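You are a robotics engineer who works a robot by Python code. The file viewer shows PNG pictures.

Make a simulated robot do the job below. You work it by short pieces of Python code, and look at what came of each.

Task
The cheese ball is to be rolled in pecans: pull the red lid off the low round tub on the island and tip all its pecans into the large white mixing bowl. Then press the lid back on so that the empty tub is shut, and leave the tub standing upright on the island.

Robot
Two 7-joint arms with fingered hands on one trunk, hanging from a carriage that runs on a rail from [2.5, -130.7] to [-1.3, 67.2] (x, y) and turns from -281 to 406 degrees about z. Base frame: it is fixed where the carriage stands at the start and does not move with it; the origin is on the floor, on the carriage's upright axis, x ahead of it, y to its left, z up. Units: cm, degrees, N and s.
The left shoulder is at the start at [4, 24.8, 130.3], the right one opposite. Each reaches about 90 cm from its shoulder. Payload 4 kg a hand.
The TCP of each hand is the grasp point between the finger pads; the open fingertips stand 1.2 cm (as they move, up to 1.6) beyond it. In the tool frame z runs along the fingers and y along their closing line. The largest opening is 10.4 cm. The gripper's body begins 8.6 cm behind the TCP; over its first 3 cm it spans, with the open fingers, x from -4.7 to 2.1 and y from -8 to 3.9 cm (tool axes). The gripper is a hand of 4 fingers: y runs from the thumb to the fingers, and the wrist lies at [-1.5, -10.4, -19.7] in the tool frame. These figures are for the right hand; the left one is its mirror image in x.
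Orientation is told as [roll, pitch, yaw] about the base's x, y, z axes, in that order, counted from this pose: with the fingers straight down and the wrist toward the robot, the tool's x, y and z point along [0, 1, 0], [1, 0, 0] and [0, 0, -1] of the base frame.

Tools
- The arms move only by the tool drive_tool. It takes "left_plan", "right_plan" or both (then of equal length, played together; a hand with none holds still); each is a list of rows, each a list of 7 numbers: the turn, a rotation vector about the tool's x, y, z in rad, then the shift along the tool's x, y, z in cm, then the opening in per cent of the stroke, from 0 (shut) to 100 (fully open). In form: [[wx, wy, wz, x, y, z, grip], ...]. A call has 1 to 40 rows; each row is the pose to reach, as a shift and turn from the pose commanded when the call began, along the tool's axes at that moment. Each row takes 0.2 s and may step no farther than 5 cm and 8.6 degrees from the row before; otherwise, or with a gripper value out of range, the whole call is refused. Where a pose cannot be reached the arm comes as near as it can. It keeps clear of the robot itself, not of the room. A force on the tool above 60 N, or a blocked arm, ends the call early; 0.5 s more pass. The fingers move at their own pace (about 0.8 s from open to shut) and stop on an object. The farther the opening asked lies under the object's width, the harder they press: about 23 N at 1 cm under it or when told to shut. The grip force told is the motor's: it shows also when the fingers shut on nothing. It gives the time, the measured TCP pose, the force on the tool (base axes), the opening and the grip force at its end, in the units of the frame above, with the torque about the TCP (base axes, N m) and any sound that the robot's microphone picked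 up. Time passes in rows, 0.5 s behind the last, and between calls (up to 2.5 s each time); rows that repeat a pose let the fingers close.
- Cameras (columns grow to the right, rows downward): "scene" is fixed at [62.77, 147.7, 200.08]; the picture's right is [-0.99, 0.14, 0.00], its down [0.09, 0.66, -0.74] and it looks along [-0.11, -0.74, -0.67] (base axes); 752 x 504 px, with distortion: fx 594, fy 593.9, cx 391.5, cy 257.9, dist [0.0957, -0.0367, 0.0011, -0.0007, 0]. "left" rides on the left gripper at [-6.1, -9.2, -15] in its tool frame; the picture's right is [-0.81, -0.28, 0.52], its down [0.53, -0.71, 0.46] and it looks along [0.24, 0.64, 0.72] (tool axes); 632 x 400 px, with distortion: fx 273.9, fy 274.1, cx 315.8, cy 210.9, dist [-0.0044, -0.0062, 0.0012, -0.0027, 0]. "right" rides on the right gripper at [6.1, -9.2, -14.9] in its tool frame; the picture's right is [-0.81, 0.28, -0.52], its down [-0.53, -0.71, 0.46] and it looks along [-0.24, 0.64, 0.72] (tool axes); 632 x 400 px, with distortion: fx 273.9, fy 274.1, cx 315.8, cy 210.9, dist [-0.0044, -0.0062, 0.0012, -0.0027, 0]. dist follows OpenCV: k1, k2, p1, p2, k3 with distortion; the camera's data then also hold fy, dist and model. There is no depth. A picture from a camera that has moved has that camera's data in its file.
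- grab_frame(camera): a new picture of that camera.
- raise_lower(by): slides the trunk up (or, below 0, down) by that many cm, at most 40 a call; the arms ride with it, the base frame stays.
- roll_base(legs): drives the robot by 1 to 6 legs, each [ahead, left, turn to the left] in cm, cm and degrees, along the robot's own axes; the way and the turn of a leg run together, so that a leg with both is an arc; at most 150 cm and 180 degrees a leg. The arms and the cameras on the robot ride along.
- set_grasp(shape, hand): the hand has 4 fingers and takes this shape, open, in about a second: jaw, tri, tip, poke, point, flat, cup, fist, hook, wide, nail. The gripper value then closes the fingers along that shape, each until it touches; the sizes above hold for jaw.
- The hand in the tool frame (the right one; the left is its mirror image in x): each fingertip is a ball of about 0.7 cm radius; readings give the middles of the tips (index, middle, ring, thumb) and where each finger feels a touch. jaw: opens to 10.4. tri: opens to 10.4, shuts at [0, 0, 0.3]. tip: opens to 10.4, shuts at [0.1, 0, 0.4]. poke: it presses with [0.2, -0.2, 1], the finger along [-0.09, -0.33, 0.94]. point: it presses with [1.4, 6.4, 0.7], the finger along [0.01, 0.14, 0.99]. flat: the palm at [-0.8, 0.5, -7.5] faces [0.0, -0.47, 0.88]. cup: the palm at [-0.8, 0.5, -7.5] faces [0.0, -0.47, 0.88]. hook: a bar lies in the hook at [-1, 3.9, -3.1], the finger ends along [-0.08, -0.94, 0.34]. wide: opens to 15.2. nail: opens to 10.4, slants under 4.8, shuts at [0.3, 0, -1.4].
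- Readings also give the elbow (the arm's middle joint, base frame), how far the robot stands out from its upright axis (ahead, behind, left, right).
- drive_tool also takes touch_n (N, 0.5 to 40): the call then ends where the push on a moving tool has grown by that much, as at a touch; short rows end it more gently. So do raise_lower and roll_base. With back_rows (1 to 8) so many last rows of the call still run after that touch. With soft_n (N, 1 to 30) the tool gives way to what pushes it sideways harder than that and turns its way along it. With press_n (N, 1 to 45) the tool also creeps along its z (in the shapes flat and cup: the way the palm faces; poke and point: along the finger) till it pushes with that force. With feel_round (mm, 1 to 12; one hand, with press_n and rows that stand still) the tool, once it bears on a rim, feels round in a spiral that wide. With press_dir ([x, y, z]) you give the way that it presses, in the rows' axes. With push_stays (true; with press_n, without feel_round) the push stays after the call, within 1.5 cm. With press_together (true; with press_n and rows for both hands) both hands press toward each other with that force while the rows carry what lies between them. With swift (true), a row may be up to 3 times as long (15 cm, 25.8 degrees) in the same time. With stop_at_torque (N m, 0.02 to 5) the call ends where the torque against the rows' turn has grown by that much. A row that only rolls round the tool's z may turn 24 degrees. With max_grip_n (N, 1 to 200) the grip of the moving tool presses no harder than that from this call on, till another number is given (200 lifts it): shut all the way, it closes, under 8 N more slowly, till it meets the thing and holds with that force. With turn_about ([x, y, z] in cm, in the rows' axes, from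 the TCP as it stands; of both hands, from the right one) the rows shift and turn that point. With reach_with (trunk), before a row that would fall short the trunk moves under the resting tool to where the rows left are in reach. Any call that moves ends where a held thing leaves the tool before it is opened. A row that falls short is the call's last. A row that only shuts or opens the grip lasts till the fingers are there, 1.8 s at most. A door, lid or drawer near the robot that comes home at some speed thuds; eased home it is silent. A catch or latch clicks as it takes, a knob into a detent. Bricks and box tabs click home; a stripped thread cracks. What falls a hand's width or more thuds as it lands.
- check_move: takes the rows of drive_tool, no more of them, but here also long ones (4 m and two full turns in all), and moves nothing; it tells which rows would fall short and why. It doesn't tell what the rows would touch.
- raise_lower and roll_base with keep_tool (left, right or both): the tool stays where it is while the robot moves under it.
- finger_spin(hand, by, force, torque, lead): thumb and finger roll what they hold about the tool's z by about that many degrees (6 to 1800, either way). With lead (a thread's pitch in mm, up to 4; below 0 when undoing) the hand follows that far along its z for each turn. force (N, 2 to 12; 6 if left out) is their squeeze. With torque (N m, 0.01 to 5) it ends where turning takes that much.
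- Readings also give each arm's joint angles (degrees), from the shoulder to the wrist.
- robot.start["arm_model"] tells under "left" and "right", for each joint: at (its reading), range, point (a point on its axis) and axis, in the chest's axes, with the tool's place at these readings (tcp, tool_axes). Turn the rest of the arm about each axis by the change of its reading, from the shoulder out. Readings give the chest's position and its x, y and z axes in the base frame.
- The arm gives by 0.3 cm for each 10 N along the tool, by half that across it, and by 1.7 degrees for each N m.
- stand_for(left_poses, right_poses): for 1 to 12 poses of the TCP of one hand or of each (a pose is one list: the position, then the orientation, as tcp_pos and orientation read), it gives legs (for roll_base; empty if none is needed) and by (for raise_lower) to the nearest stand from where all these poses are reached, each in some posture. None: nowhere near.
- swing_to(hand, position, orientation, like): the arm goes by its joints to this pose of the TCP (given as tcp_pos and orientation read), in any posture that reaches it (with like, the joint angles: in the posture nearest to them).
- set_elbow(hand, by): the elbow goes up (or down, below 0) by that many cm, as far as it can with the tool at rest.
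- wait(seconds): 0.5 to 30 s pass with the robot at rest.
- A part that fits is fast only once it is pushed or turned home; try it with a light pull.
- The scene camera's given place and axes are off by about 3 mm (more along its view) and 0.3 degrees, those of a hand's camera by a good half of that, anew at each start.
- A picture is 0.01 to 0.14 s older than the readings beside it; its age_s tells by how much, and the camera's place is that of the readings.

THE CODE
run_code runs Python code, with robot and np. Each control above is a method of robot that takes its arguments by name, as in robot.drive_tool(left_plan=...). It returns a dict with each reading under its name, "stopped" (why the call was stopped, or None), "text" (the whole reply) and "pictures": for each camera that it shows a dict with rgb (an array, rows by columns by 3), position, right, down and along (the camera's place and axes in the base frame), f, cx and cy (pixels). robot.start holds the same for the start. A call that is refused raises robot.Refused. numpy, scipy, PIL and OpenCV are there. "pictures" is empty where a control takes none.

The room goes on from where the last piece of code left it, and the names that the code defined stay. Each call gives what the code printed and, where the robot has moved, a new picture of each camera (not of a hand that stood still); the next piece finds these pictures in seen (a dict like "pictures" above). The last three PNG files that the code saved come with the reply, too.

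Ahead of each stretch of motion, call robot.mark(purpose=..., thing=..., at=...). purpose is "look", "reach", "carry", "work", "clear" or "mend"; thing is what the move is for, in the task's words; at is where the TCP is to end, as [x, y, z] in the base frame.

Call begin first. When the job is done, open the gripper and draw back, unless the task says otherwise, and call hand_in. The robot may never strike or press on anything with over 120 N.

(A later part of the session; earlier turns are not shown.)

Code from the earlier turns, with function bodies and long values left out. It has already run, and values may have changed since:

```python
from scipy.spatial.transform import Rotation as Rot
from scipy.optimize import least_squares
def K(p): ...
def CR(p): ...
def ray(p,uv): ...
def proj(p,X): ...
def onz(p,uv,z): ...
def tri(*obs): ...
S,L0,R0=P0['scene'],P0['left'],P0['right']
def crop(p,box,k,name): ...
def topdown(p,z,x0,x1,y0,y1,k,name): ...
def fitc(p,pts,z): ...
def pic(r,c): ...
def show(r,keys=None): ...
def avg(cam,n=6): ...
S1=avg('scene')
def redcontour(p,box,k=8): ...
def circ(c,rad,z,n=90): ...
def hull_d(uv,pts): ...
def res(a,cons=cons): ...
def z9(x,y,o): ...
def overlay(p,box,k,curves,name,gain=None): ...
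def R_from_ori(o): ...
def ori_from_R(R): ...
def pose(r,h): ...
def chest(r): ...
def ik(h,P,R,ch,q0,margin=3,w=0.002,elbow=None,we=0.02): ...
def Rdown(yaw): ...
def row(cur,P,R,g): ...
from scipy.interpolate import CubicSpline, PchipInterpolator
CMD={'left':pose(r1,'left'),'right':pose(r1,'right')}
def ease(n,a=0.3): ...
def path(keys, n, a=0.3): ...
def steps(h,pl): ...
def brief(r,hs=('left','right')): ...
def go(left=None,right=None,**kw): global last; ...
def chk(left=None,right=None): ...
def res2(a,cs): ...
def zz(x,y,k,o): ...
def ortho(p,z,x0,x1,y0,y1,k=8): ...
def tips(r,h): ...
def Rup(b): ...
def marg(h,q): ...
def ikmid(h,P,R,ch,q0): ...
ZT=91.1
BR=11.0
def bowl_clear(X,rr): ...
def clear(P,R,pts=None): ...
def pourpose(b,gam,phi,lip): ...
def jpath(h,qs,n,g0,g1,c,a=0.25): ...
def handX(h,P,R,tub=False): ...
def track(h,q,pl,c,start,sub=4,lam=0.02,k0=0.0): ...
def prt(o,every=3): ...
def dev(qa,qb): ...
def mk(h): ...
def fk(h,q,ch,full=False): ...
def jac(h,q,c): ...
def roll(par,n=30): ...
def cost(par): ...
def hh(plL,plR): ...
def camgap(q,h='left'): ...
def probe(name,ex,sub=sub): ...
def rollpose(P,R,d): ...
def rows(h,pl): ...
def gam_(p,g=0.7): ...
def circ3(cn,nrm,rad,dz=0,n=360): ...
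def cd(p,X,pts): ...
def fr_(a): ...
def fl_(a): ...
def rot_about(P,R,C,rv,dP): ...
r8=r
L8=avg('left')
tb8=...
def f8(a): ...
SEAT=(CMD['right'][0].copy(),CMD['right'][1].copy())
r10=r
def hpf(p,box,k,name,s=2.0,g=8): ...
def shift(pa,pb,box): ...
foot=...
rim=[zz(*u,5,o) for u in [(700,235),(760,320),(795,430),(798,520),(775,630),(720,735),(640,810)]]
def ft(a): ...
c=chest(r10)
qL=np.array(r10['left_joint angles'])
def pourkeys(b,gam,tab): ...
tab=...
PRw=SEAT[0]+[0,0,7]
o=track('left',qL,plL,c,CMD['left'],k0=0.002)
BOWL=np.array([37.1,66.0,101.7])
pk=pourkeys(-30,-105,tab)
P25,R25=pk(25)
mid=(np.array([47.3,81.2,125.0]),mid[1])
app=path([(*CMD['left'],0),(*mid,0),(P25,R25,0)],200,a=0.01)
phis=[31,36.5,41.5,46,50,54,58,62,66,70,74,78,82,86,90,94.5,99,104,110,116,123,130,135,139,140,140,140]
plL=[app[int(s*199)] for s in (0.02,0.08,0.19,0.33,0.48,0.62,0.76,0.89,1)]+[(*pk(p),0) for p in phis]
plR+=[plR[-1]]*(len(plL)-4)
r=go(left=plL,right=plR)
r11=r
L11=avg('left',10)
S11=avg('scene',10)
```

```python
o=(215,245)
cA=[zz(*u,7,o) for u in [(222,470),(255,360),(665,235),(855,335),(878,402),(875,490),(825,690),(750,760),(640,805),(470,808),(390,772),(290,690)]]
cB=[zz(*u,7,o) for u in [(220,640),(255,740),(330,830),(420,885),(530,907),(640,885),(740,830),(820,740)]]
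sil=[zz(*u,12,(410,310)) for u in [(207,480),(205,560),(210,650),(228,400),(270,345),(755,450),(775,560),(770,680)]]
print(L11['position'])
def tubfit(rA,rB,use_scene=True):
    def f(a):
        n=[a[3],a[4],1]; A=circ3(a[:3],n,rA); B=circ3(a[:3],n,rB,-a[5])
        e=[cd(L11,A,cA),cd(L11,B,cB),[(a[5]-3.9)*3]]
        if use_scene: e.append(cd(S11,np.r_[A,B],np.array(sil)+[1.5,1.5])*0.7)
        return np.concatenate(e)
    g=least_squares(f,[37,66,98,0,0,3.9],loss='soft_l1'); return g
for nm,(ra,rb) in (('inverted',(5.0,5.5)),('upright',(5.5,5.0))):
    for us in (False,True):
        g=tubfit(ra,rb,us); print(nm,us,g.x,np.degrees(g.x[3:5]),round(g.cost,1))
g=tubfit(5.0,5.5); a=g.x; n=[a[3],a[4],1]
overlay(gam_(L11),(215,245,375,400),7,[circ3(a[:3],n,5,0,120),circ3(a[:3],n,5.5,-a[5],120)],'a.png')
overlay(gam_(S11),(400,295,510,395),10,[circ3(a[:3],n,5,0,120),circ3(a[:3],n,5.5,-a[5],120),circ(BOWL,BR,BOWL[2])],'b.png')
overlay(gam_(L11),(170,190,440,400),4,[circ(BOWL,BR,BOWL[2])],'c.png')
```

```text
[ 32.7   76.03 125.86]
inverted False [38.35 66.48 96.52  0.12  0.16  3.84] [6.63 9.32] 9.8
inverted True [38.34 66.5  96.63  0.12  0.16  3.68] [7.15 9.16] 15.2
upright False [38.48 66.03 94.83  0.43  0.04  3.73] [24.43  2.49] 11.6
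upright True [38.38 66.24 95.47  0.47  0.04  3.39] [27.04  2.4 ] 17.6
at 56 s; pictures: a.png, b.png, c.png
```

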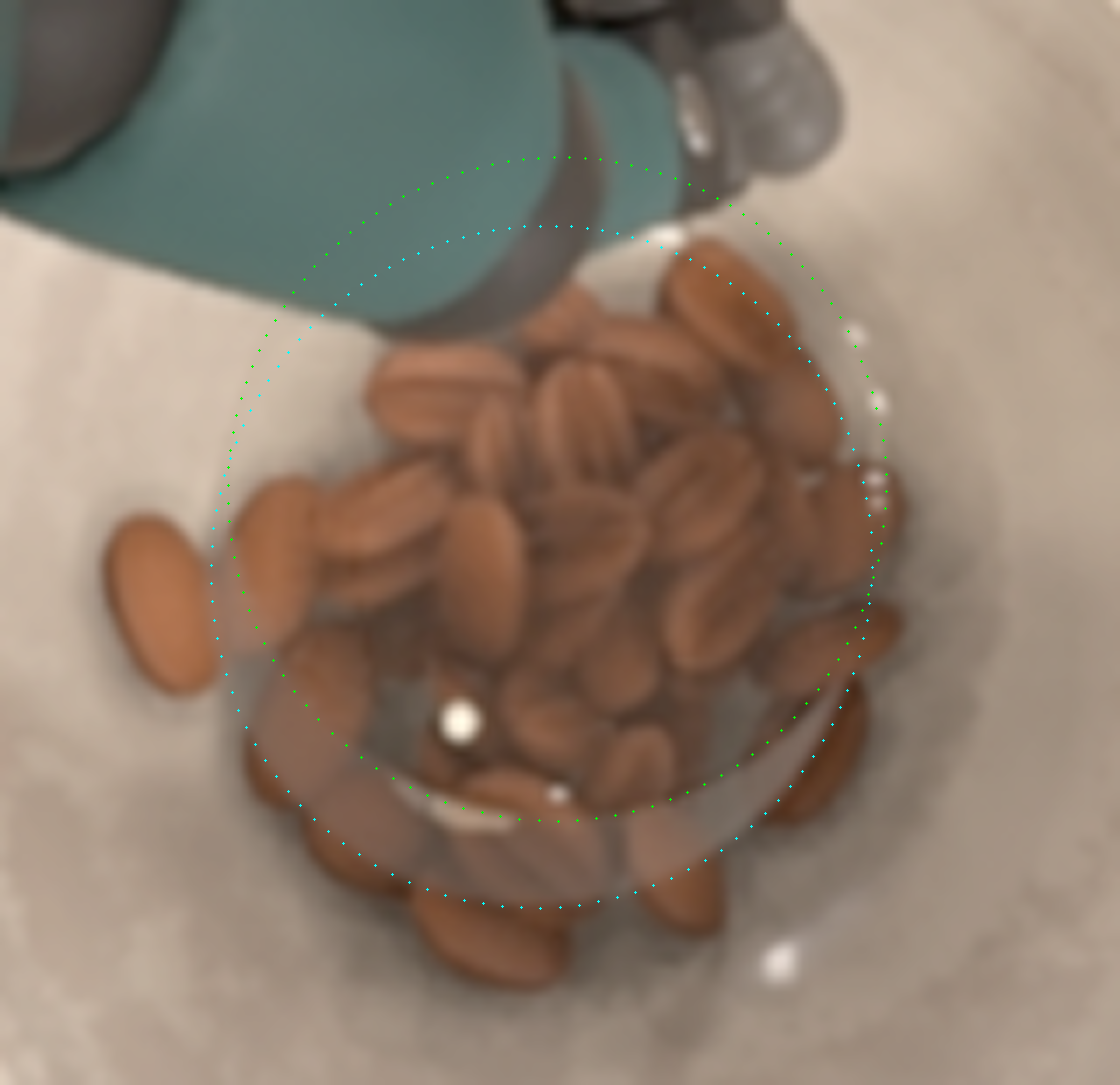

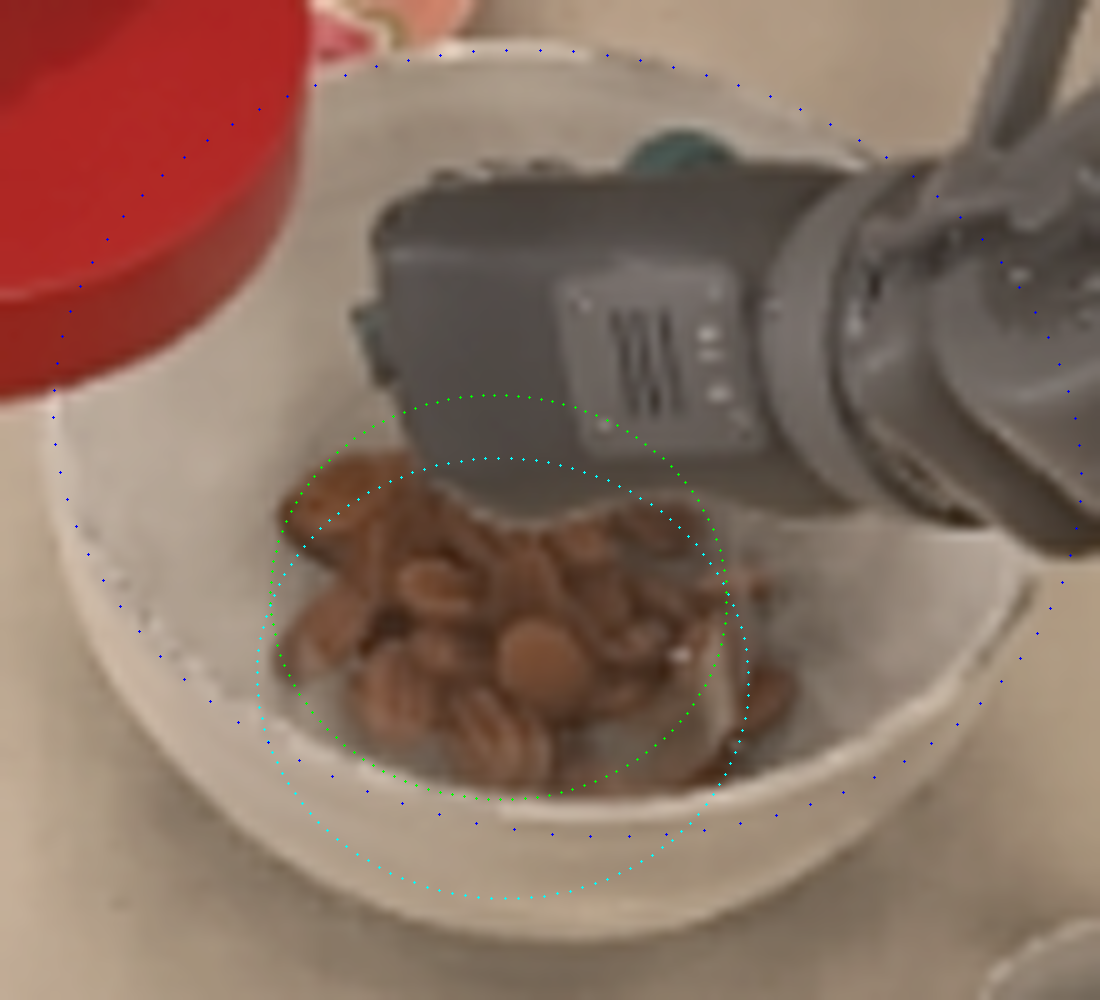

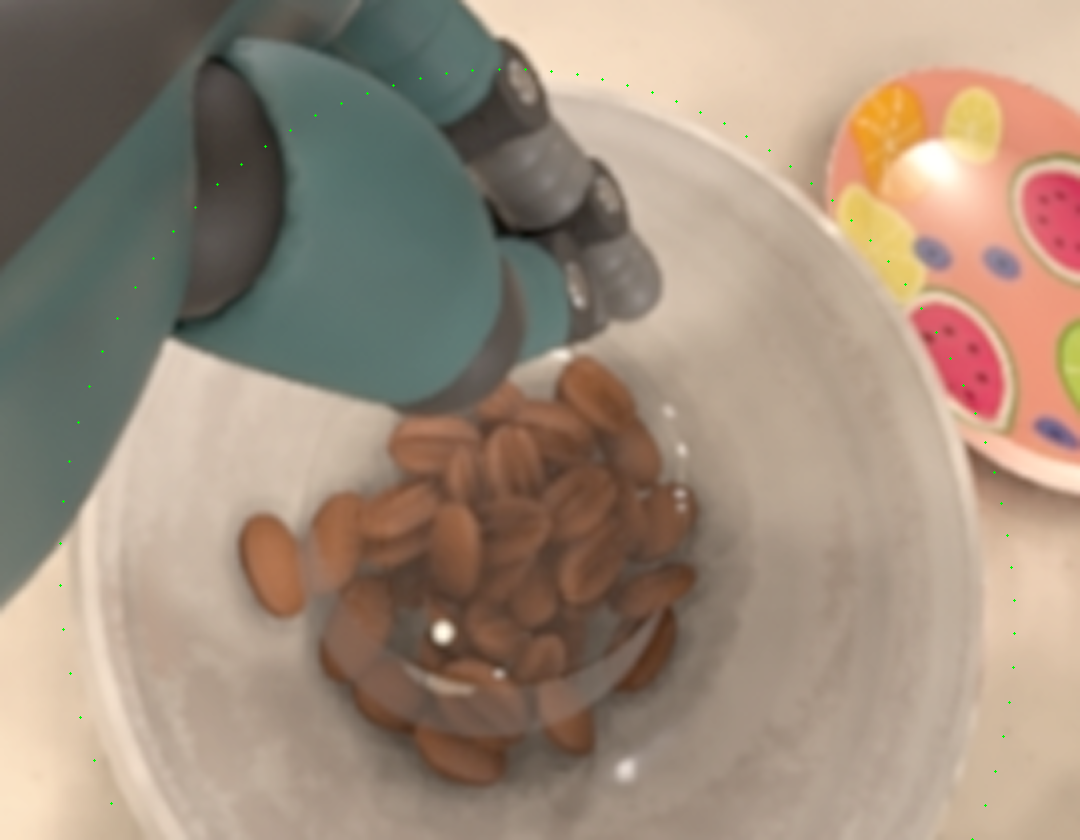

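```python
rimL=[zz(*u,4,(170,190)) for u in [(560,92),(680,118),(790,190),(880,290),(950,410),(982,540),(978,680),(940,820),(75,560),(90,690),(135,820)]]
rimS=[zz(*u,7,(390,280)) for u in [(430,131),(560,153),(680,205),(770,285),(815,380),(812,480),(760,570),(660,648),(520,688),(380,672),(250,615),(150,525),(103,410),(115,295),(190,208),(300,150)]]
rimL0=[zz(*u,4,(200,150)) for u in [(600,670),(700,712),(790,815),(853,950),(378,818),(343,950)]]
SB=np.array([1.7,1.7])
def fb(a):
    X=circ(a,a[2],a[3],240); return np.r_[cd(L11,X,rimL),cd(S1,X,np.array(rimS)+SB),cd(L0,X,rimL0)]
g=least_squares(fb,[37,65.5,11,101]); print(g.x,g.fun.round(1)); bw=g.x
outS=[zz(*u,7,(390,280)) for u in [(125,545),(180,635),(260,705),(360,750),(470,764),(580,742),(680,685),(760,595)]]
def prof(a,s): return bw[2]*(1-a[0]*s**a[1])
def fo(a):
    X=np.concatenate([circ(bw,prof(a,s),bw[3]-s*(bw[3]-ZT),90) for s in np.linspace(0,1,15)]); return cd(S1,X,np.array(outS)+SB)
g=least_squares(fo,[0.55,2.5]); print(g.x,g.fun.round(1))
for z in (100,98,97,96,95,94,93,92): print(z,round(prof(g.x,(bw[3]-z)/(bw[3]-ZT)),2),end='; ')
PROF=g.x
```

```text
[ 37.23  65.93  10.88 100.97] [-1.5  0.3 -0.7 -1.5 -0.5 -1.  -2.4 -2.4 -0.7 -0.6  0.3  2.   1.9  2.6  3.1  2.9  1.9  0.3 -0.   0.1 -0.9 -1.7 -1.6 -1.1  0.6  0.8  1.5  3.2  1.6 -0.4  1.5
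  2.   1.6]
[0.51 2.36] [-0.2 -0.  -0.  -0.   0.1  0.  -0.   0.4]
100 10.85; 98 10.55; 97 10.23; 96 9.77; 95 9.17; 94 8.42; 93 7.5; 92 6.41;
at 56 s; pictures: none, as the robot has not moved
```

```python
print(shift(S1,S11,(410,365,470,392)),shift(S1,S11,(470,355,510,390)))
for nm,f_ in (('L11+S',lambda X:np.r_[cd(L11,X,rimL),cd(S1,X,np.array(rimS)+SB)]),('L11+S0',lambda X:np.r_[cd(L11,X,rimL),cd(S1,X,np.array(rimS))]),('L11+L0',lambda X:np.r_[cd(L11,X,rimL),cd(L0,X,rimL0)])):
    g=least_squares(lambda a:f_(circ(a,a[2],a[3],240)),[37,65.5,11,101]); print(nm,g.x,g.fun.std())
print(tri((L11,(436.8,243.5)),(L0,(497.5,282)),(S,(402.7,276.2))),tri((L11,(449.5,284)),(L0,(515,327)),(S,(430.6,279))))
c=chest(r11); qL=np.array(r11['left_joint angles']); print(CMD['left'][0],ori_from_R(CMD['left'][1]))
for yaw in (-20,-35,-50):
    R_=Rdown(yaw); pl=path([(*CMD['left'],0),(np.array([38,66.3,106]),R_,90)],9)+[(np.array([38,66.3,z]),R_,80) for z in (102,98,95)]
    o=track('left',qL,pl,c,CMD['left'],k0=0.002); print(yaw); prt(o,4)
```

```text
(array([8., 8.]), 0.32) (array([-2.5 ,  1.62]), 0.24)
L11+S [ 37.13  66.06  10.74 101.2 ] 1.3494770683472297
L11+S0 [ 37.24  66.11  10.67 101.46] 1.8495258591725217
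L11+L0 [ 37.41  65.92  10.93 100.73] 1.1207228119828672
(array([44.  , 36.34, 92.04]), [np.float64(0.4), np.float64(0.05), np.float64(0.37)]) (array([36.99, 38.45, 92.07]), [np.float64(0.4), np.float64(0.09), np.float64(0.39)])
[ 38.05  68.26 110.11] [-48.5  11.2  -5.2]
-20
1 [  95.   38. -124.  124.   25.  -23.  134.] 0.0 0.0 elb [ 23. 114. 141.]
5 [ 106.   20. -129.  123.   34.  -38.  122.] 0.0 0.0 elb [ 27. 106. 147.]
9 [ 110.    5. -130.  120.   41.  -51.  112.] 0.0 0.0 elb [ 29.  97. 150.]
12 [  93.    1. -136.  109.   27.  -52.  116.] 0.0 0.0 elb [ 31.  96. 140.]
-35
1 [  96.   38. -124.  123.   25.  -23.  133.] 0.0 0.0 elb [ 23. 114. 141.]
5 [ 108.   20. -132.  121.   31.  -29.  118.] 0.0 0.0 elb [ 27. 106. 148.]
9 [ 114.    5. -135.  120.   35.  -36.  107.] 0.0 0.0 elb [ 29.  97. 152.]
12 [  95.    4. -139.  108.   20.  -40.  108.] 0.0 0.0 elb [ 31.  97. 141.]
-50
1 [  96.   38. -124.  123.   25.  -22.  133.] 0.0 0.0 elb [ 23. 114. 141.]
5 [ 110.   20. -135.  119.   27.  -20.  116.] 0.0 0.0 elb [ 27. 106. 149.]
9 [ 118.    4. -140.  118.   26.  -22.  104.] 0.0 0.0 elb [ 28.  97. 153.]
12 [  97.    4. -141.  106.   15.  -27.  102.] 0.0 0.0 elb [ 31.  98. 142.]
at 56 s; pictures: none, as the robot has not moved
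```

```python
BOWL=np.array([37.25,66.0,101.1]); BR=10.8
Ry=Rdown(-38); Ppre=np.array([38.2,66.4,105.0])-Ry@[0.55,0,0]
pl=path([(*CMD['left'],5),(Ppre,Ry,90)],10)
pl=[(k[0],k[1],min(90,10+i*12)) for i,k in enumerate(pl)]
_=chk(left=pl)
robot.mark(purpose='mend',thing='tub, fallen into the bowl',at=[float(x) for x in Ppre])
r=go(left=pl); brief(r,['left']); r12=r
L12=avg('left',10); S12=avg('scene',8)
hpf(L12,(250,180,450,390),5,'a.png',s=2.5,g=5); crop(gam_(L12),(250,180,450,390),5,'b.png'); hpf(S12,(400,295,510,395),10,'c.png',s=2,g=3)
```

```text
L steps (np.float64(0.73), np.float64(8.02))
every row is in reach
left fingertips at the last pose, as now bent (base frame): [[37.5, 65.5, 104.5], [39.1, 66.7, 104.5], [39.8, 68.0, 104.8], [38.3, 66.1, 104.8]]
stopped: None
time_s: 59.2
left_tcp_pos: [37.71, 65.99, 104.62]
left_orientation: [0.2, 0.0, -37.9]
left_wrist_force: [0.8, 0.7, -0.2]
left_wrist_torque: [-0.01, 0.0, -0.03]
left_width: 13.64
left_gripper_force: 0.0
left_shape: wide
left_fingertips: [[-0.72, 7.46, -0.79], [1.1, 7.6, -0.61], [2.86, 7.62, -0.99], [-0.03, -7.64, -0.73]]
left_joint angles: [109.2, 7.5, -133.2, 118.3, 34.2, -37.5, 99.3]
left_elbow: [29.33, 98.97, 148.85]
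left joints allow a turn about the tool's z of: [360.0, -120.0]
chest position: [-1.36, 66.84, 140.27]
at 60 s; pictures: scene, left, a.png, b.png, c.png
```

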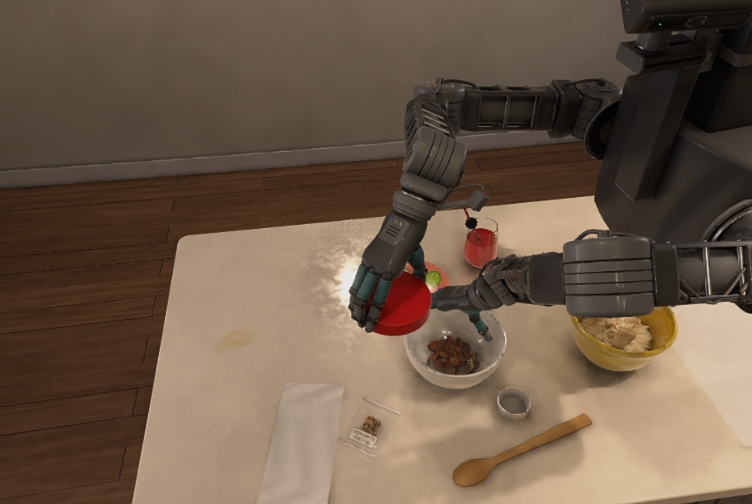

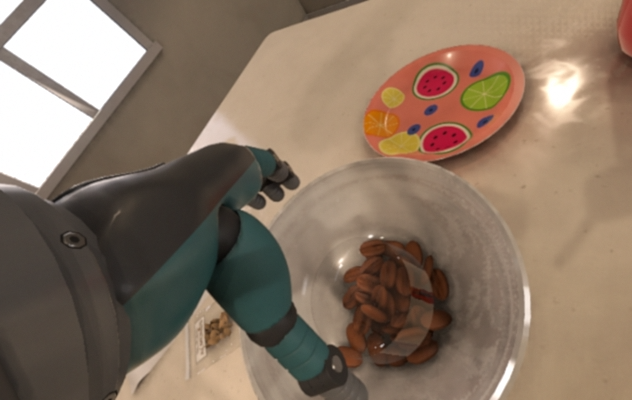

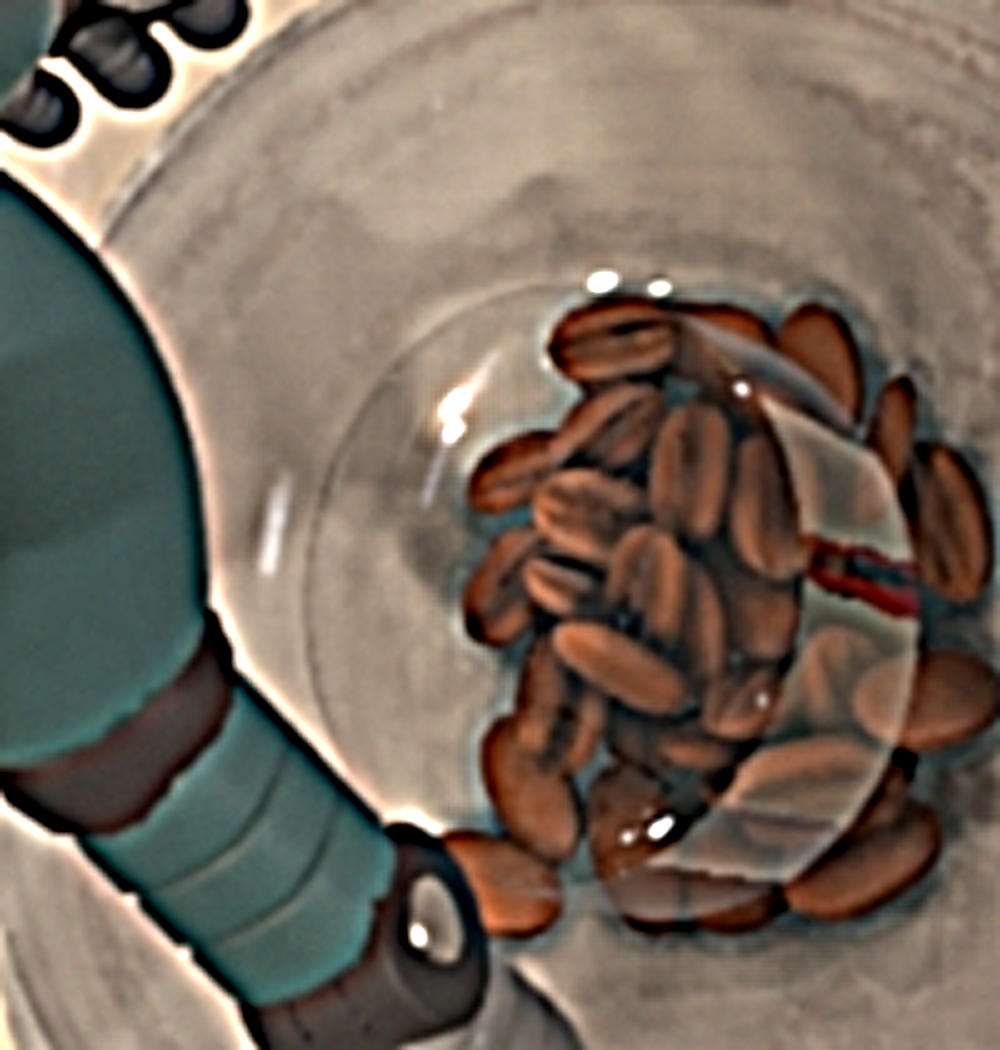

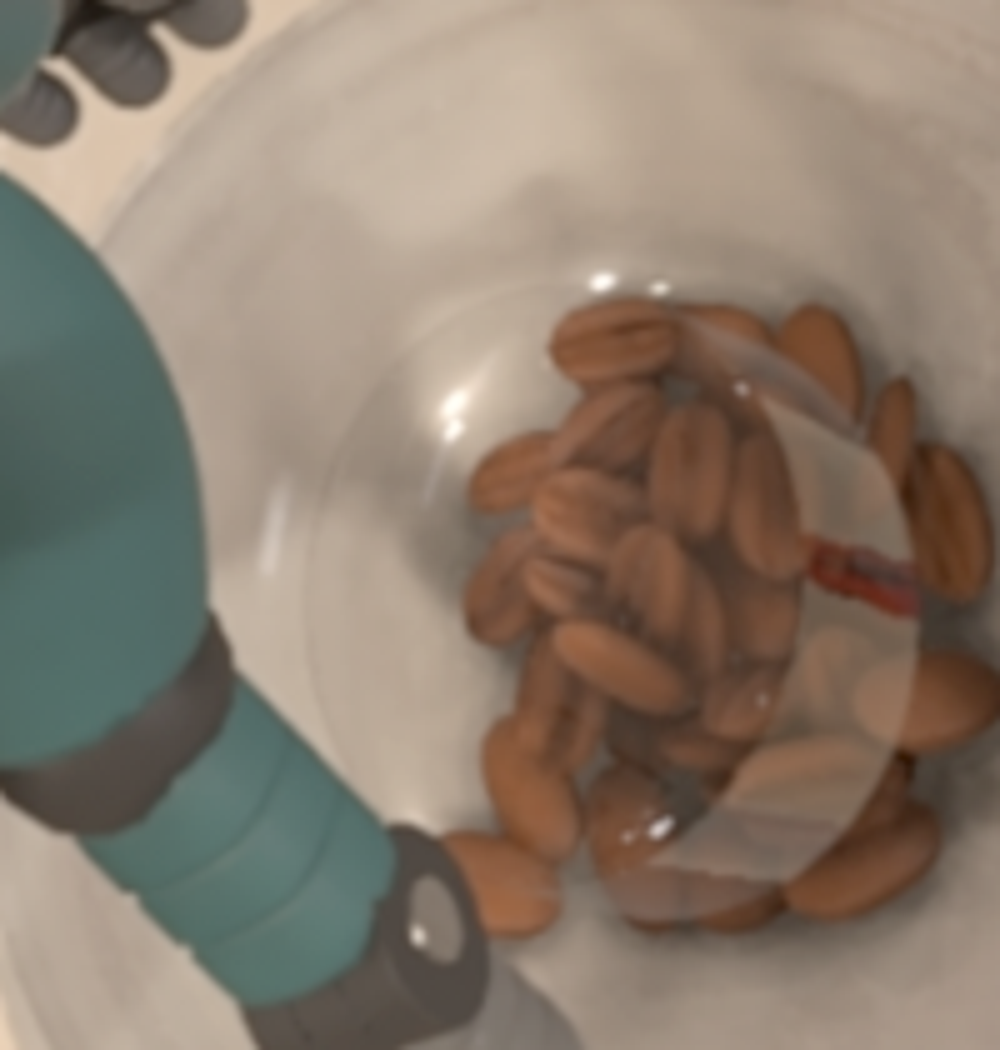

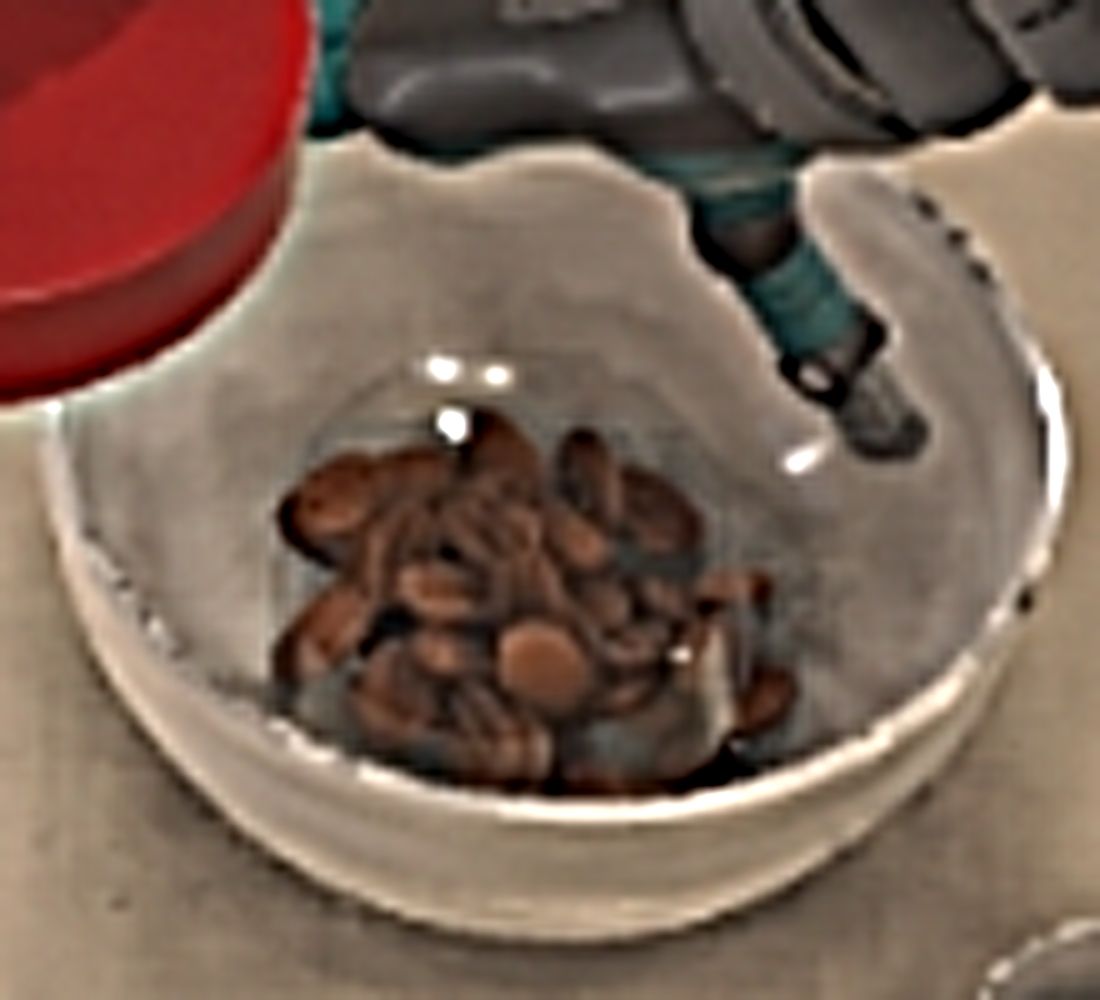

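```python
o=(250,180)
cA2=[zz(*u,5,o) for u in [(305,600),(318,700),(365,795),(325,490),(370,385),(440,315),(520,283),(600,281),(680,320),(745,380),(790,470),(803,560),(793,660),(750,755),(690,825),(640,865)]]
cB2=[zz(*u,5,o) for u in [(760,350),(830,405),(885,475),(915,570),(917,660),(895,750),(850,825),(790,878),(700,912),(640,920)]]
sil2=np.array([zz(*u,10,(400,295)) for u in [(272,580),(275,520),(320,425),(400,375),(500,352),(600,362),(690,430),(725,500),(745,620)]])+SB
def tubfit2(rA,rB,free=False,scene=0.6):
    def f(a):
        n=[a[3],a[4],1]; ra,rb=(a[6],a[7]) if free else (rA,rB); A=circ3(a[:3],n,ra); B=circ3(a[:3],n,rb,-a[5])
        return np.concatenate([cd(L11,A,cA)*0.7,cd(L11,B,cB)*0.7,cd(L12,A,cA2),cd(L12,B,cB2),cd(S12,np.r_[A,B],sil2)*scene,[(a[5]-3.9)*2,(a[6]-rA)*1,(a[7]-rB)*1]])
    return least_squares(f,[38,66,97,0,0,3.9,rA,rB],loss='soft_l1')
for nm,(ra,rb) in (('inverted',(5.0,5.5)),('upright',(5.5,5.0))):
    for fr in (False,True):
        g=tubfit2(ra,rb,fr); print(nm,fr,g.x,np.degrees(g.x[3:5]),round(g.cost,1))
g=tubfit2(5.0,5.5); a=g.x; n=[a[3],a[4],1]; TUB=a.copy()
overlay(gam_(L12),(250,180,450,390),5,[circ3(a[:3],n,5,0,120),circ3(a[:3],n,5.5,-a[5],120)],'a.png')
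overlay(gam_(S12),(400,295,510,395),10,[circ3(a[:3],n,5,0,120),circ3(a[:3],n,5.5,-a[5],120)],'b.png')
```

```text
inverted False [38.45 66.52 97.57  0.11  0.13  3.37  5.    5.5 ] [6.51 7.24] 37.2
inverted True [38.37 66.55 97.74  0.14  0.12  3.72  5.    5.3 ] [8.01 6.94] 33.3
upright False [38.65 66.58 97.32  0.3   0.12  4.3   5.5   5.  ] [16.96  6.98] 68.4
upright True [38.37 66.55 97.74  0.14  0.12  3.73  5.    5.29] [8.04 6.95] 33.4
at 60 s; pictures: a.png, b.png
```

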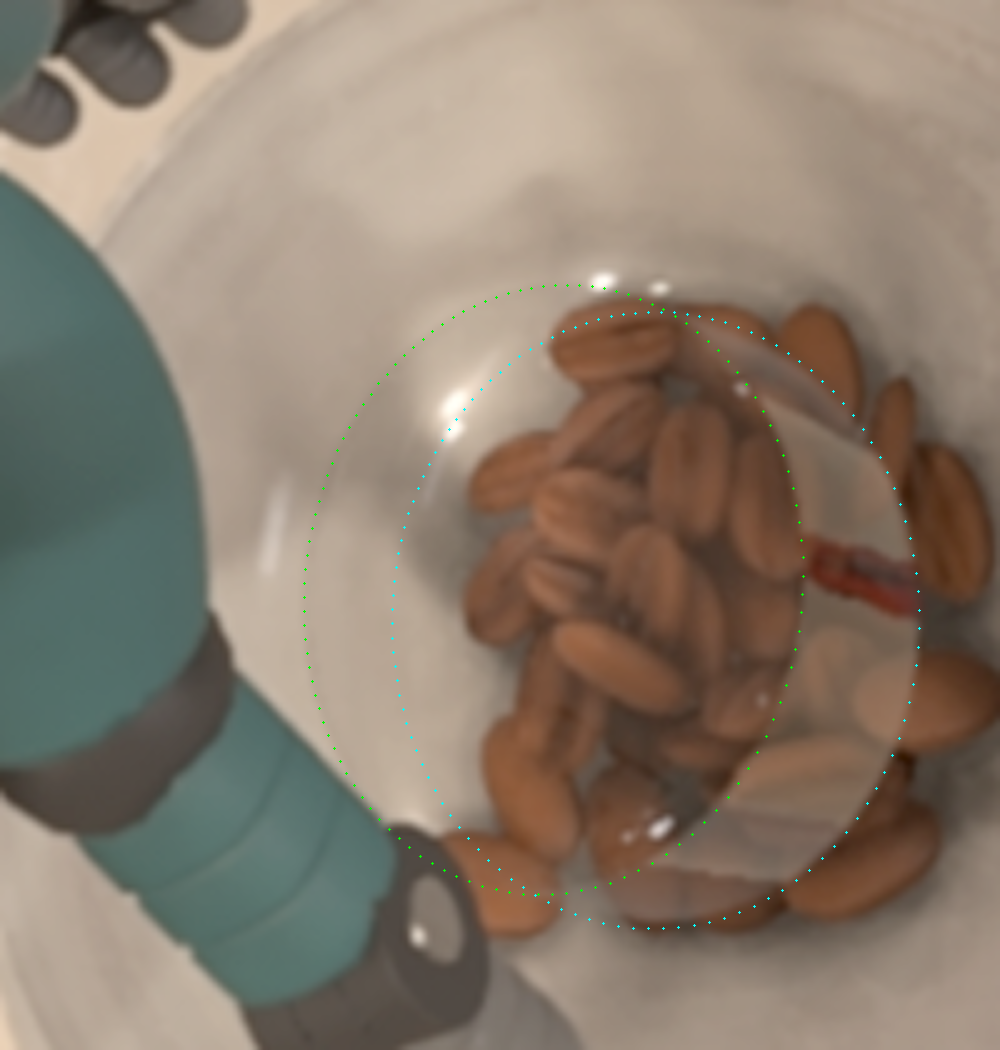

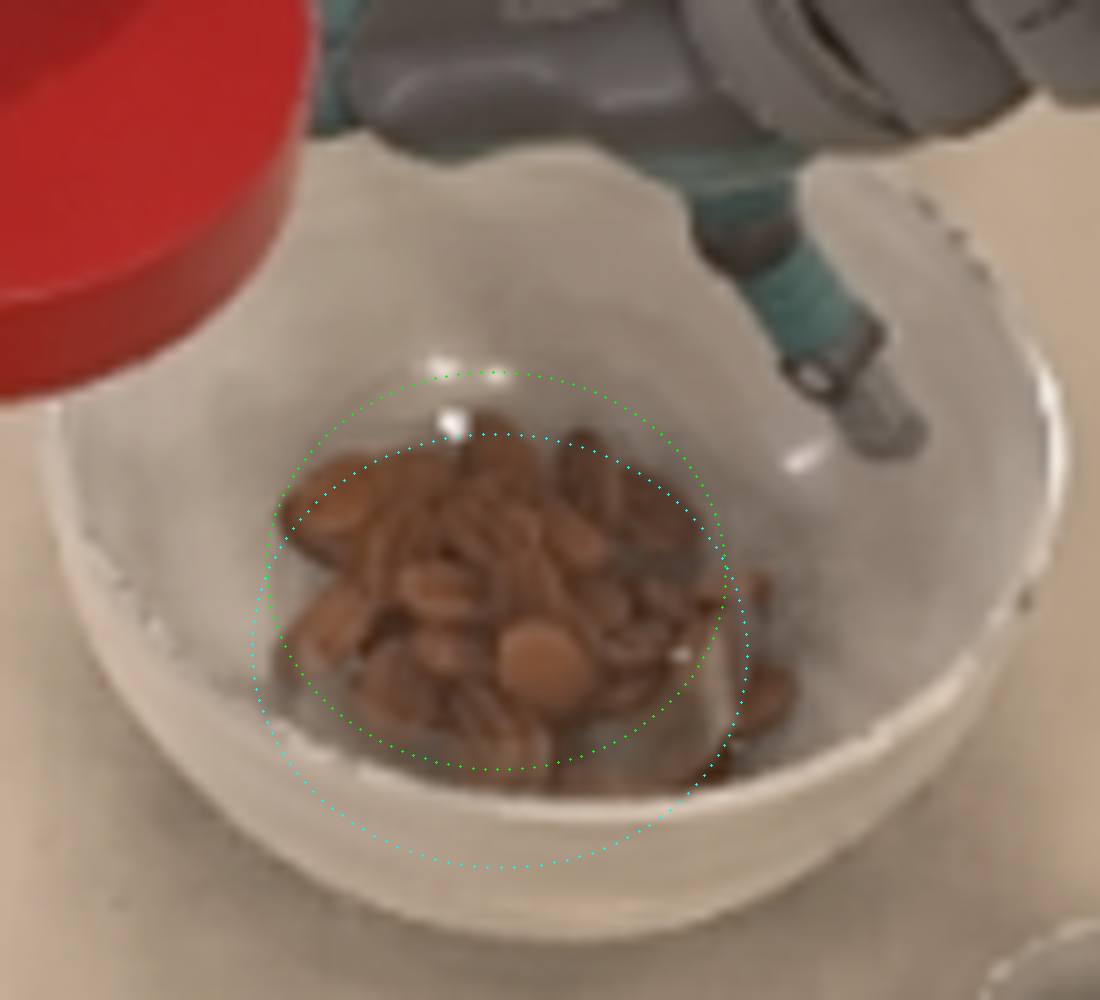

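```python
TC=np.array([38.4,66.54,97.68]); TN=np.array([0.128,0.123,1.]); TN/=np.linalg.norm(TN)
def aligned(R,zdir):
    v=np.cross(R[:,2],zdir); s=np.linalg.norm(v)
    return Rot.from_rotvec(v/s*np.arcsin(s)).as_matrix()@R
Rt=aligned(Ry,-TN); off=CMD['left'][0]-pose(r12,'left')[0]; print('cmd-measured',off)
Pt=TC-Rt@[0.5,-0.25,-0.65]+off
pl=path([(*CMD['left'],90),(Pt+TN*3.5,Rt,84),(Pt,Rt,80)],7)
print(np.round([clear(k[0],k[1])[0] for k in pl],1)); _=chk(left=pl)
robot.mark(purpose='mend',thing='tub, fallen into the bowl',at=[float(x) for x in Pt])
r=go(left=pl,touch_n=4); brief(r,['left']); r13=r
L13=avg('left',10)
hpf(L13,(255,170,445,390),5,'a.png',s=2.5,g=5)
```

```text
cmd-measured [ 0.15 -0.02  0.38]
[3.5 2.7 1.7 1.4 0.9 1.  0.8]
L steps (np.float64(1.55), np.float64(2.99))
every row is in reach
left fingertips at the last pose, as now bent (base frame): [[44.0, 61.0, 98.0], [45.1, 62.3, 97.5], [46.2, 63.7, 97.6], [32.5, 70.8, 98.3]]
stopped: None
time_s: 63.4
left_tcp_pos: [38.46, 66.14, 97.35]
left_orientation: [-10.1, 1.5, -38.2]
left_wrist_force: [0.8, 0.9, 0.1]
left_wrist_torque: [-0.02, -0.02, 0.0]
left_width: 12.4
left_gripper_force: 0.1
left_shape: wide
left_fingertips: [[-0.63, 6.77, -0.28], [1.1, 6.86, -0.08], [2.7, 6.83, -0.54], [-0.25, -6.8, -0.34]]
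left_joint angles: [92.0, 14.4, -131.1, 107.4, 30.3, -28.0, 91.1]
left_elbow: [29.6, 102.83, 139.68]
left joints allow a turn about the tool's z of: [160.0, -140.0]
chest position: [-1.35, 66.84, 140.28]
at 64 s; pictures: scene, left, a.png
```

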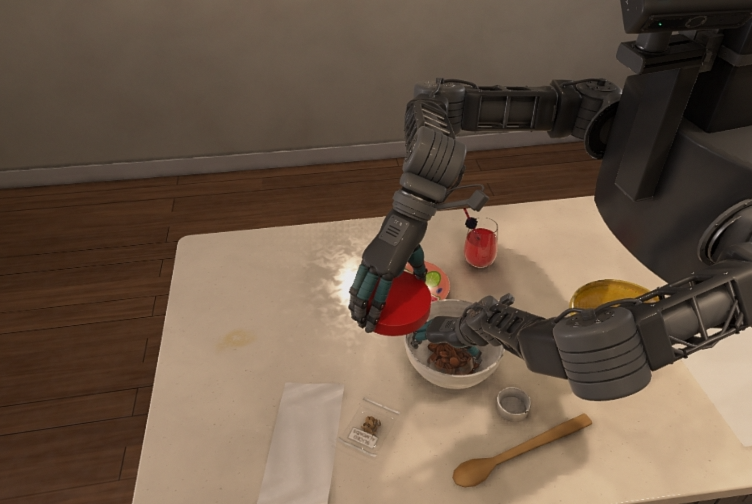

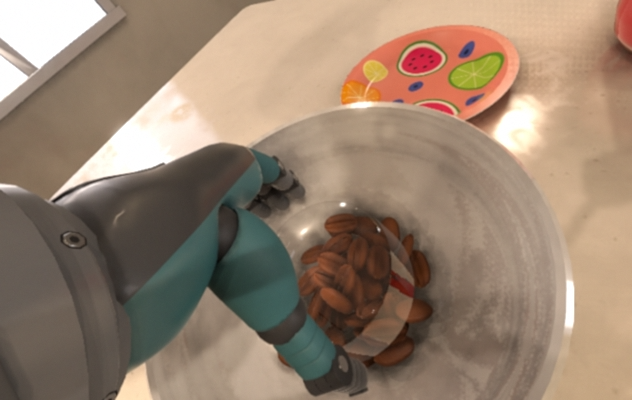

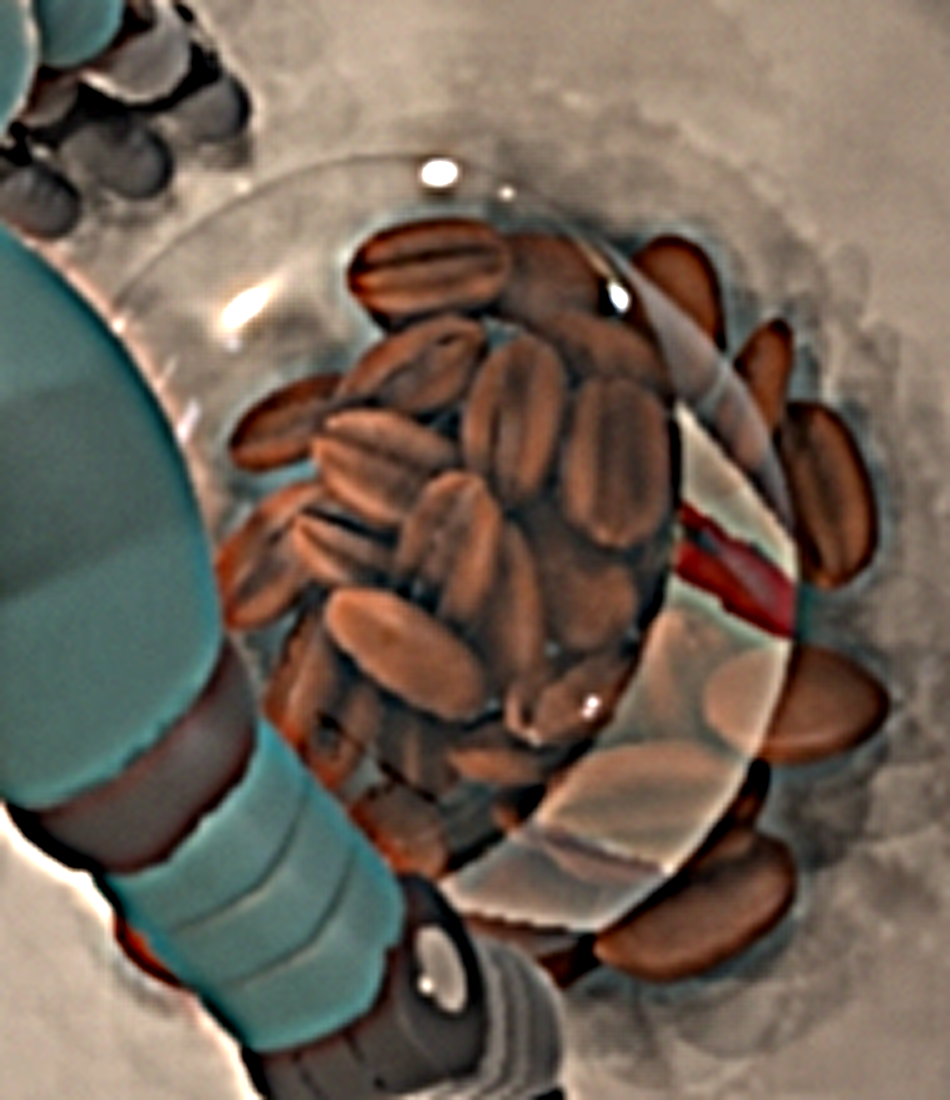

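```python
o=(255,170)
cA3=[zz(*u,5,o) for u in [(120,305),(180,235),(260,185),(340,160),(430,154),(520,185),(590,245),(650,335),(680,430),(678,540),(655,630),(610,725),(545,805),(470,865)]]
cB3=[zz(*u,5,o) for u in [(690,318),(745,390),(780,470),(797,560),(792,650),(765,735),(720,810),(665,878),(600,930)]]
def toolcam(h='left'):
    p=dict(L13); P,R=pose(r13,'left')
    p['position']=R.T@(L13['position']-P); 
    for k in ('right','down','along'): p[k]=R.T@L13[k]
    return p
TCAM=toolcam(); print(TCAM['position'],TCAM['along'])
for pp_,rr_ in ((L8,r8),(L12,r12)):
    P,R=pose(rr_,'left'); print(R.T@(pp_['position']-P),R.T@pp_['along'])
def fit_tool(cA,cB,ra=5.0,rb=5.3,h=3.75,tilt=True):
    def f(a):
        n=[a[3],a[4],1]; e=[cd(TCAM,circ3(a[:3],n,ra),cA)]
        if cB: e.append(cd(TCAM,circ3(a[:3],n,rb,h),cB))
        if not tilt: e.append(a[3:5]*1000)
        return np.concatenate(e)
    g=least_squares(f,[0.5,-0.2,-0.5,0,0],loss='soft_l1'); return g.x[:3],np.degrees(g.x[3:5]),g.fun.std().round(2)
print('now',fit_tool(cA3,cB3),fit_tool(cA3,None),fit_tool(cA3,None,tilt=False))
print('L8',fit_tool(tb8,None,tilt=False),fit_tool(tb8,None))
print('after pop',fit_tool(foot,None,tilt=False),fit_tool(foot,rim))
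def f(a):
    n=[a[3],a[4],1]; A=circ3(a[:3],n,a[6]); B=circ3(a[:3],n,a[7],-a[5])
    return np.concatenate([cd(L11,A,cA)*0.5,cd(L11,B,cB)*0.5,cd(L12,A,cA2),cd(L12,B,cB2),cd(L13,A,cA3),cd(L13,B,cB3)])
g=least_squares(f,[38,66,97,0,0,3.9,5,5.3],loss='soft_l1'); print(g.x,np.degrees(g.x[3:5]),g.fun.std()); P,R=pose(r13,'left'); print(R.T@(g.x[:3]-P),R.T@-np.array([g.x[3],g.x[4],1]))
```

```text
[ -6.13  -9.23 -14.84] [0.24 0.64 0.73]
[ -6.13  -9.06 -15.08] [0.25 0.64 0.72]
[ -5.96  -8.94 -14.89] [0.24 0.64 0.73]
now (array([ 0.23, -0.42, -0.24]), array([-0.75,  0.53]), np.float64(0.57)) (array([ 0.33, -0.07,  0.44]), array([-1.47,  4.79]), np.float64(0.37)) (array([ 0.22, -0.43, -0.3 ]), array([0., 0.]), np.float64(0.64))
L8 (array([0.62, 0.02, 0.25]), array([-0., -0.]), np.float64(0.79)) (array([0.59, 0.02, 0.33]), array([-3.21,  0.66]), np.float64(0.57))
after pop (array([ 0.47, -0.22, -0.02]), array([-0., -0.]), np.float64(0.6)) (array([ 0.38, -0.48, -0.32]), array([-3.14, -2.58]), np.float64(0.66))
[38.39 66.57 97.49  0.12  0.13  3.73  5.02  5.37] [6.84 7.5 ] 1.326475834985554
[ 0.27 -0.33 -0.18] [0.   0.01 1.02]
at 64 s; pictures: none, as the robot has not moved
```

```python
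Pt2=Pt+Rt@[-0.25,-0.1,0.5]
robot.mark(purpose='mend',thing='tub, fallen into the bowl',at=[float(x) for x in Pt2])
r=go(left=[(Pt*0.3+Pt2*0.7,Rt,78),(Pt2,Rt,74),(Pt2,Rt,60),(Pt2,Rt,0),(Pt2,Rt,0),(Pt2,Rt,0)],max_grip_n=12); brief(r,['left']); r14=r
L14=avg('left',8)
hpf(L14,(255,170,445,390),5,'a.png',s=2.5,g=5)
```

```text
stopped: None
time_s: 66.0
left_tcp_pos: [37.98, 65.82, 96.99]
left_orientation: [-10.1, 1.5, -38.2]
left_wrist_force: [0.7, 0.1, 0.2]
left_mean force: [0.23, 0.5, 0.33]
left_wrist_torque: [0.01, 0.01, 0.0]
left_width: 9.17
left_gripper_force: 12.2
left_shape: wide
left_fingertips: [[-0.61, 5.27, 0.35], [1.08, 5.41, 0.51], [2.64, 4.88, -0.03], [-0.05, -5.71, 0.25]]
left_touch: [[-0.55, 4.72, -0.34], [1.11, 4.93, 0.38], -, [-0.11, -5.14, -0.58]]
left_joint angles: [91.0, 14.2, -130.8, 107.2, 29.6, -28.6, 91.3]
left_elbow: [29.48, 102.68, 138.85]
left joints allow a turn about the tool's z of: [160.0, -140.0]
chest position: [-1.35, 66.85, 140.28]
at 67 s; pictures: scene, left, a.png
```

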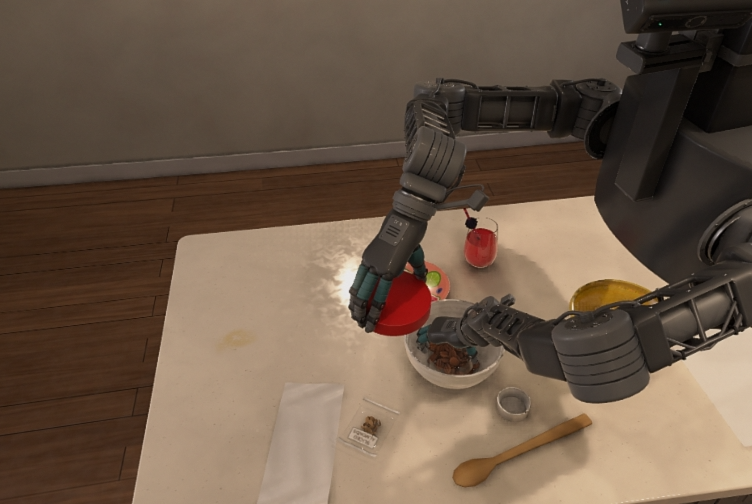

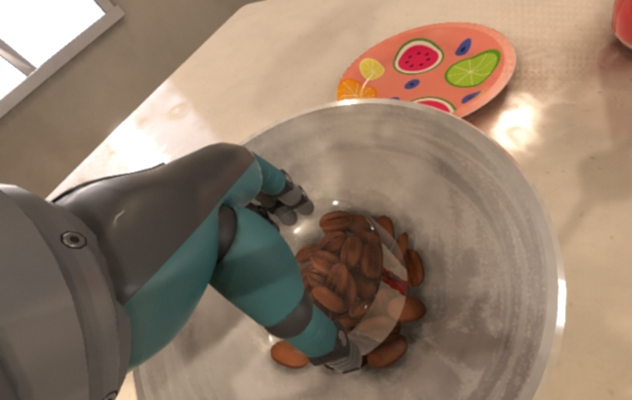

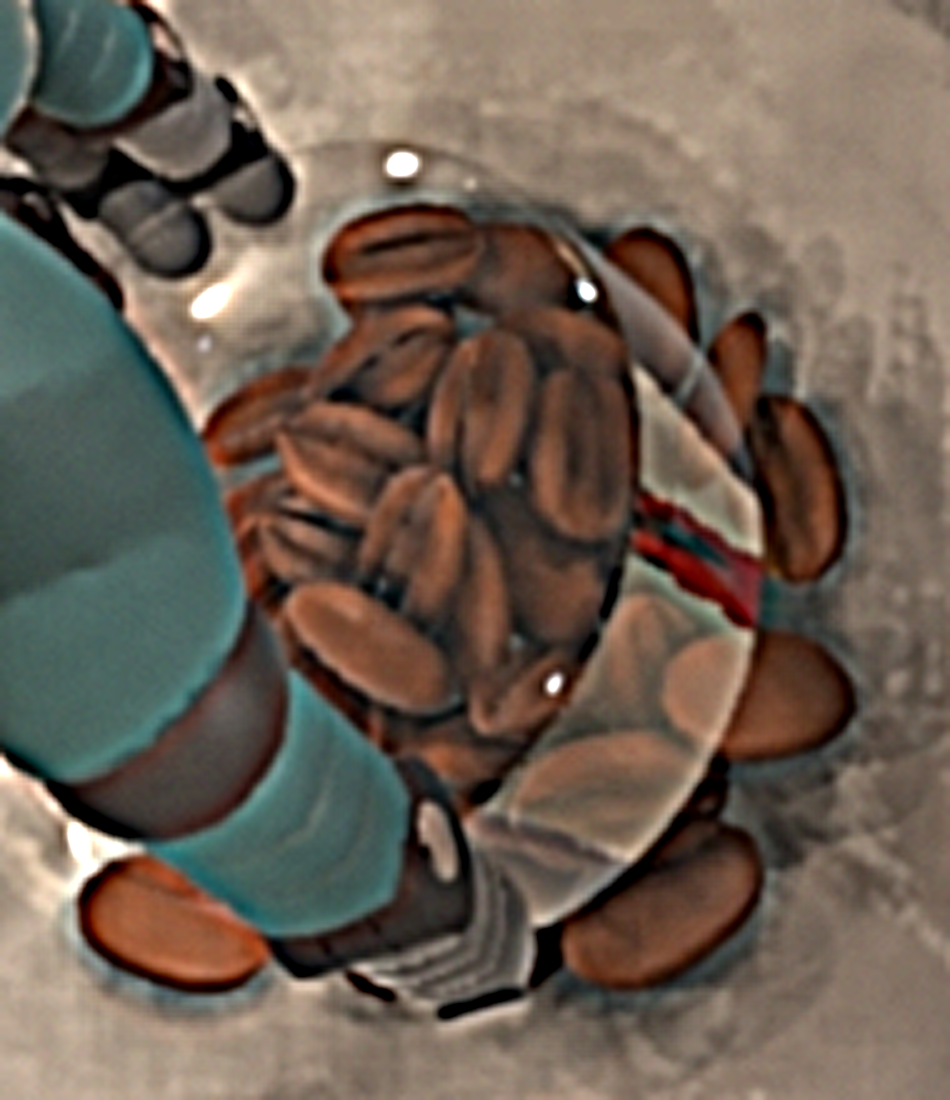

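```python
Pup=Pt2+TN*3+[0,0,9.5]
pl=[(Pt2+TN*min(d,3)+[0,0,max(0,d-3)],Rt,0) for d in (0.3,0.9,1.8,3,4.6,6.6,8.6,10.4,11.7,12.5)]
robot.mark(purpose='mend',thing='tub, lifted out of the bowl',at=[float(x) for x in Pup])
r=go(left=pl); brief(r,['left']); r15=r
L15=avg('left',8); S15=avg('scene',5)
hpf(L15,(255,170,445,390),5,'a.png',s=2.5,g=5); crop(gam_(S15),(370,260,550,430),6,'b.png')
```

```text
stopped: None
time_s: 69.6
left_tcp_pos: [38.49, 66.22, 109.31]
left_orientation: [-10.1, 1.5, -38.2]
left_wrist_force: [0.5, -0.3, 0.7]
left_wrist_torque: [0.01, -0.01, 0.0]
left_width: 9.18
left_gripper_force: 12.3
left_shape: wide
left_fingertips: [[-0.61, 5.27, 0.35], [1.08, 5.41, 0.51], [2.64, 4.88, -0.03], [-0.05, -5.71, 0.25]]
left_touch: [[-0.62, 4.87, -0.48], [1.08, 4.91, 0.4], -, [-0.03, -5.14, -0.55]]
left_joint angles: [113.2, 15.3, -130.6, 118.1, 50.1, -25.3, 86.9]
left_elbow: [27.43, 103.09, 150.87]
left joints allow a turn about the tool's z of: [70.0, -160.0]
chest position: [-1.36, 66.92, 140.06]
at 70 s; pictures: scene, left, a.png, b.png
```

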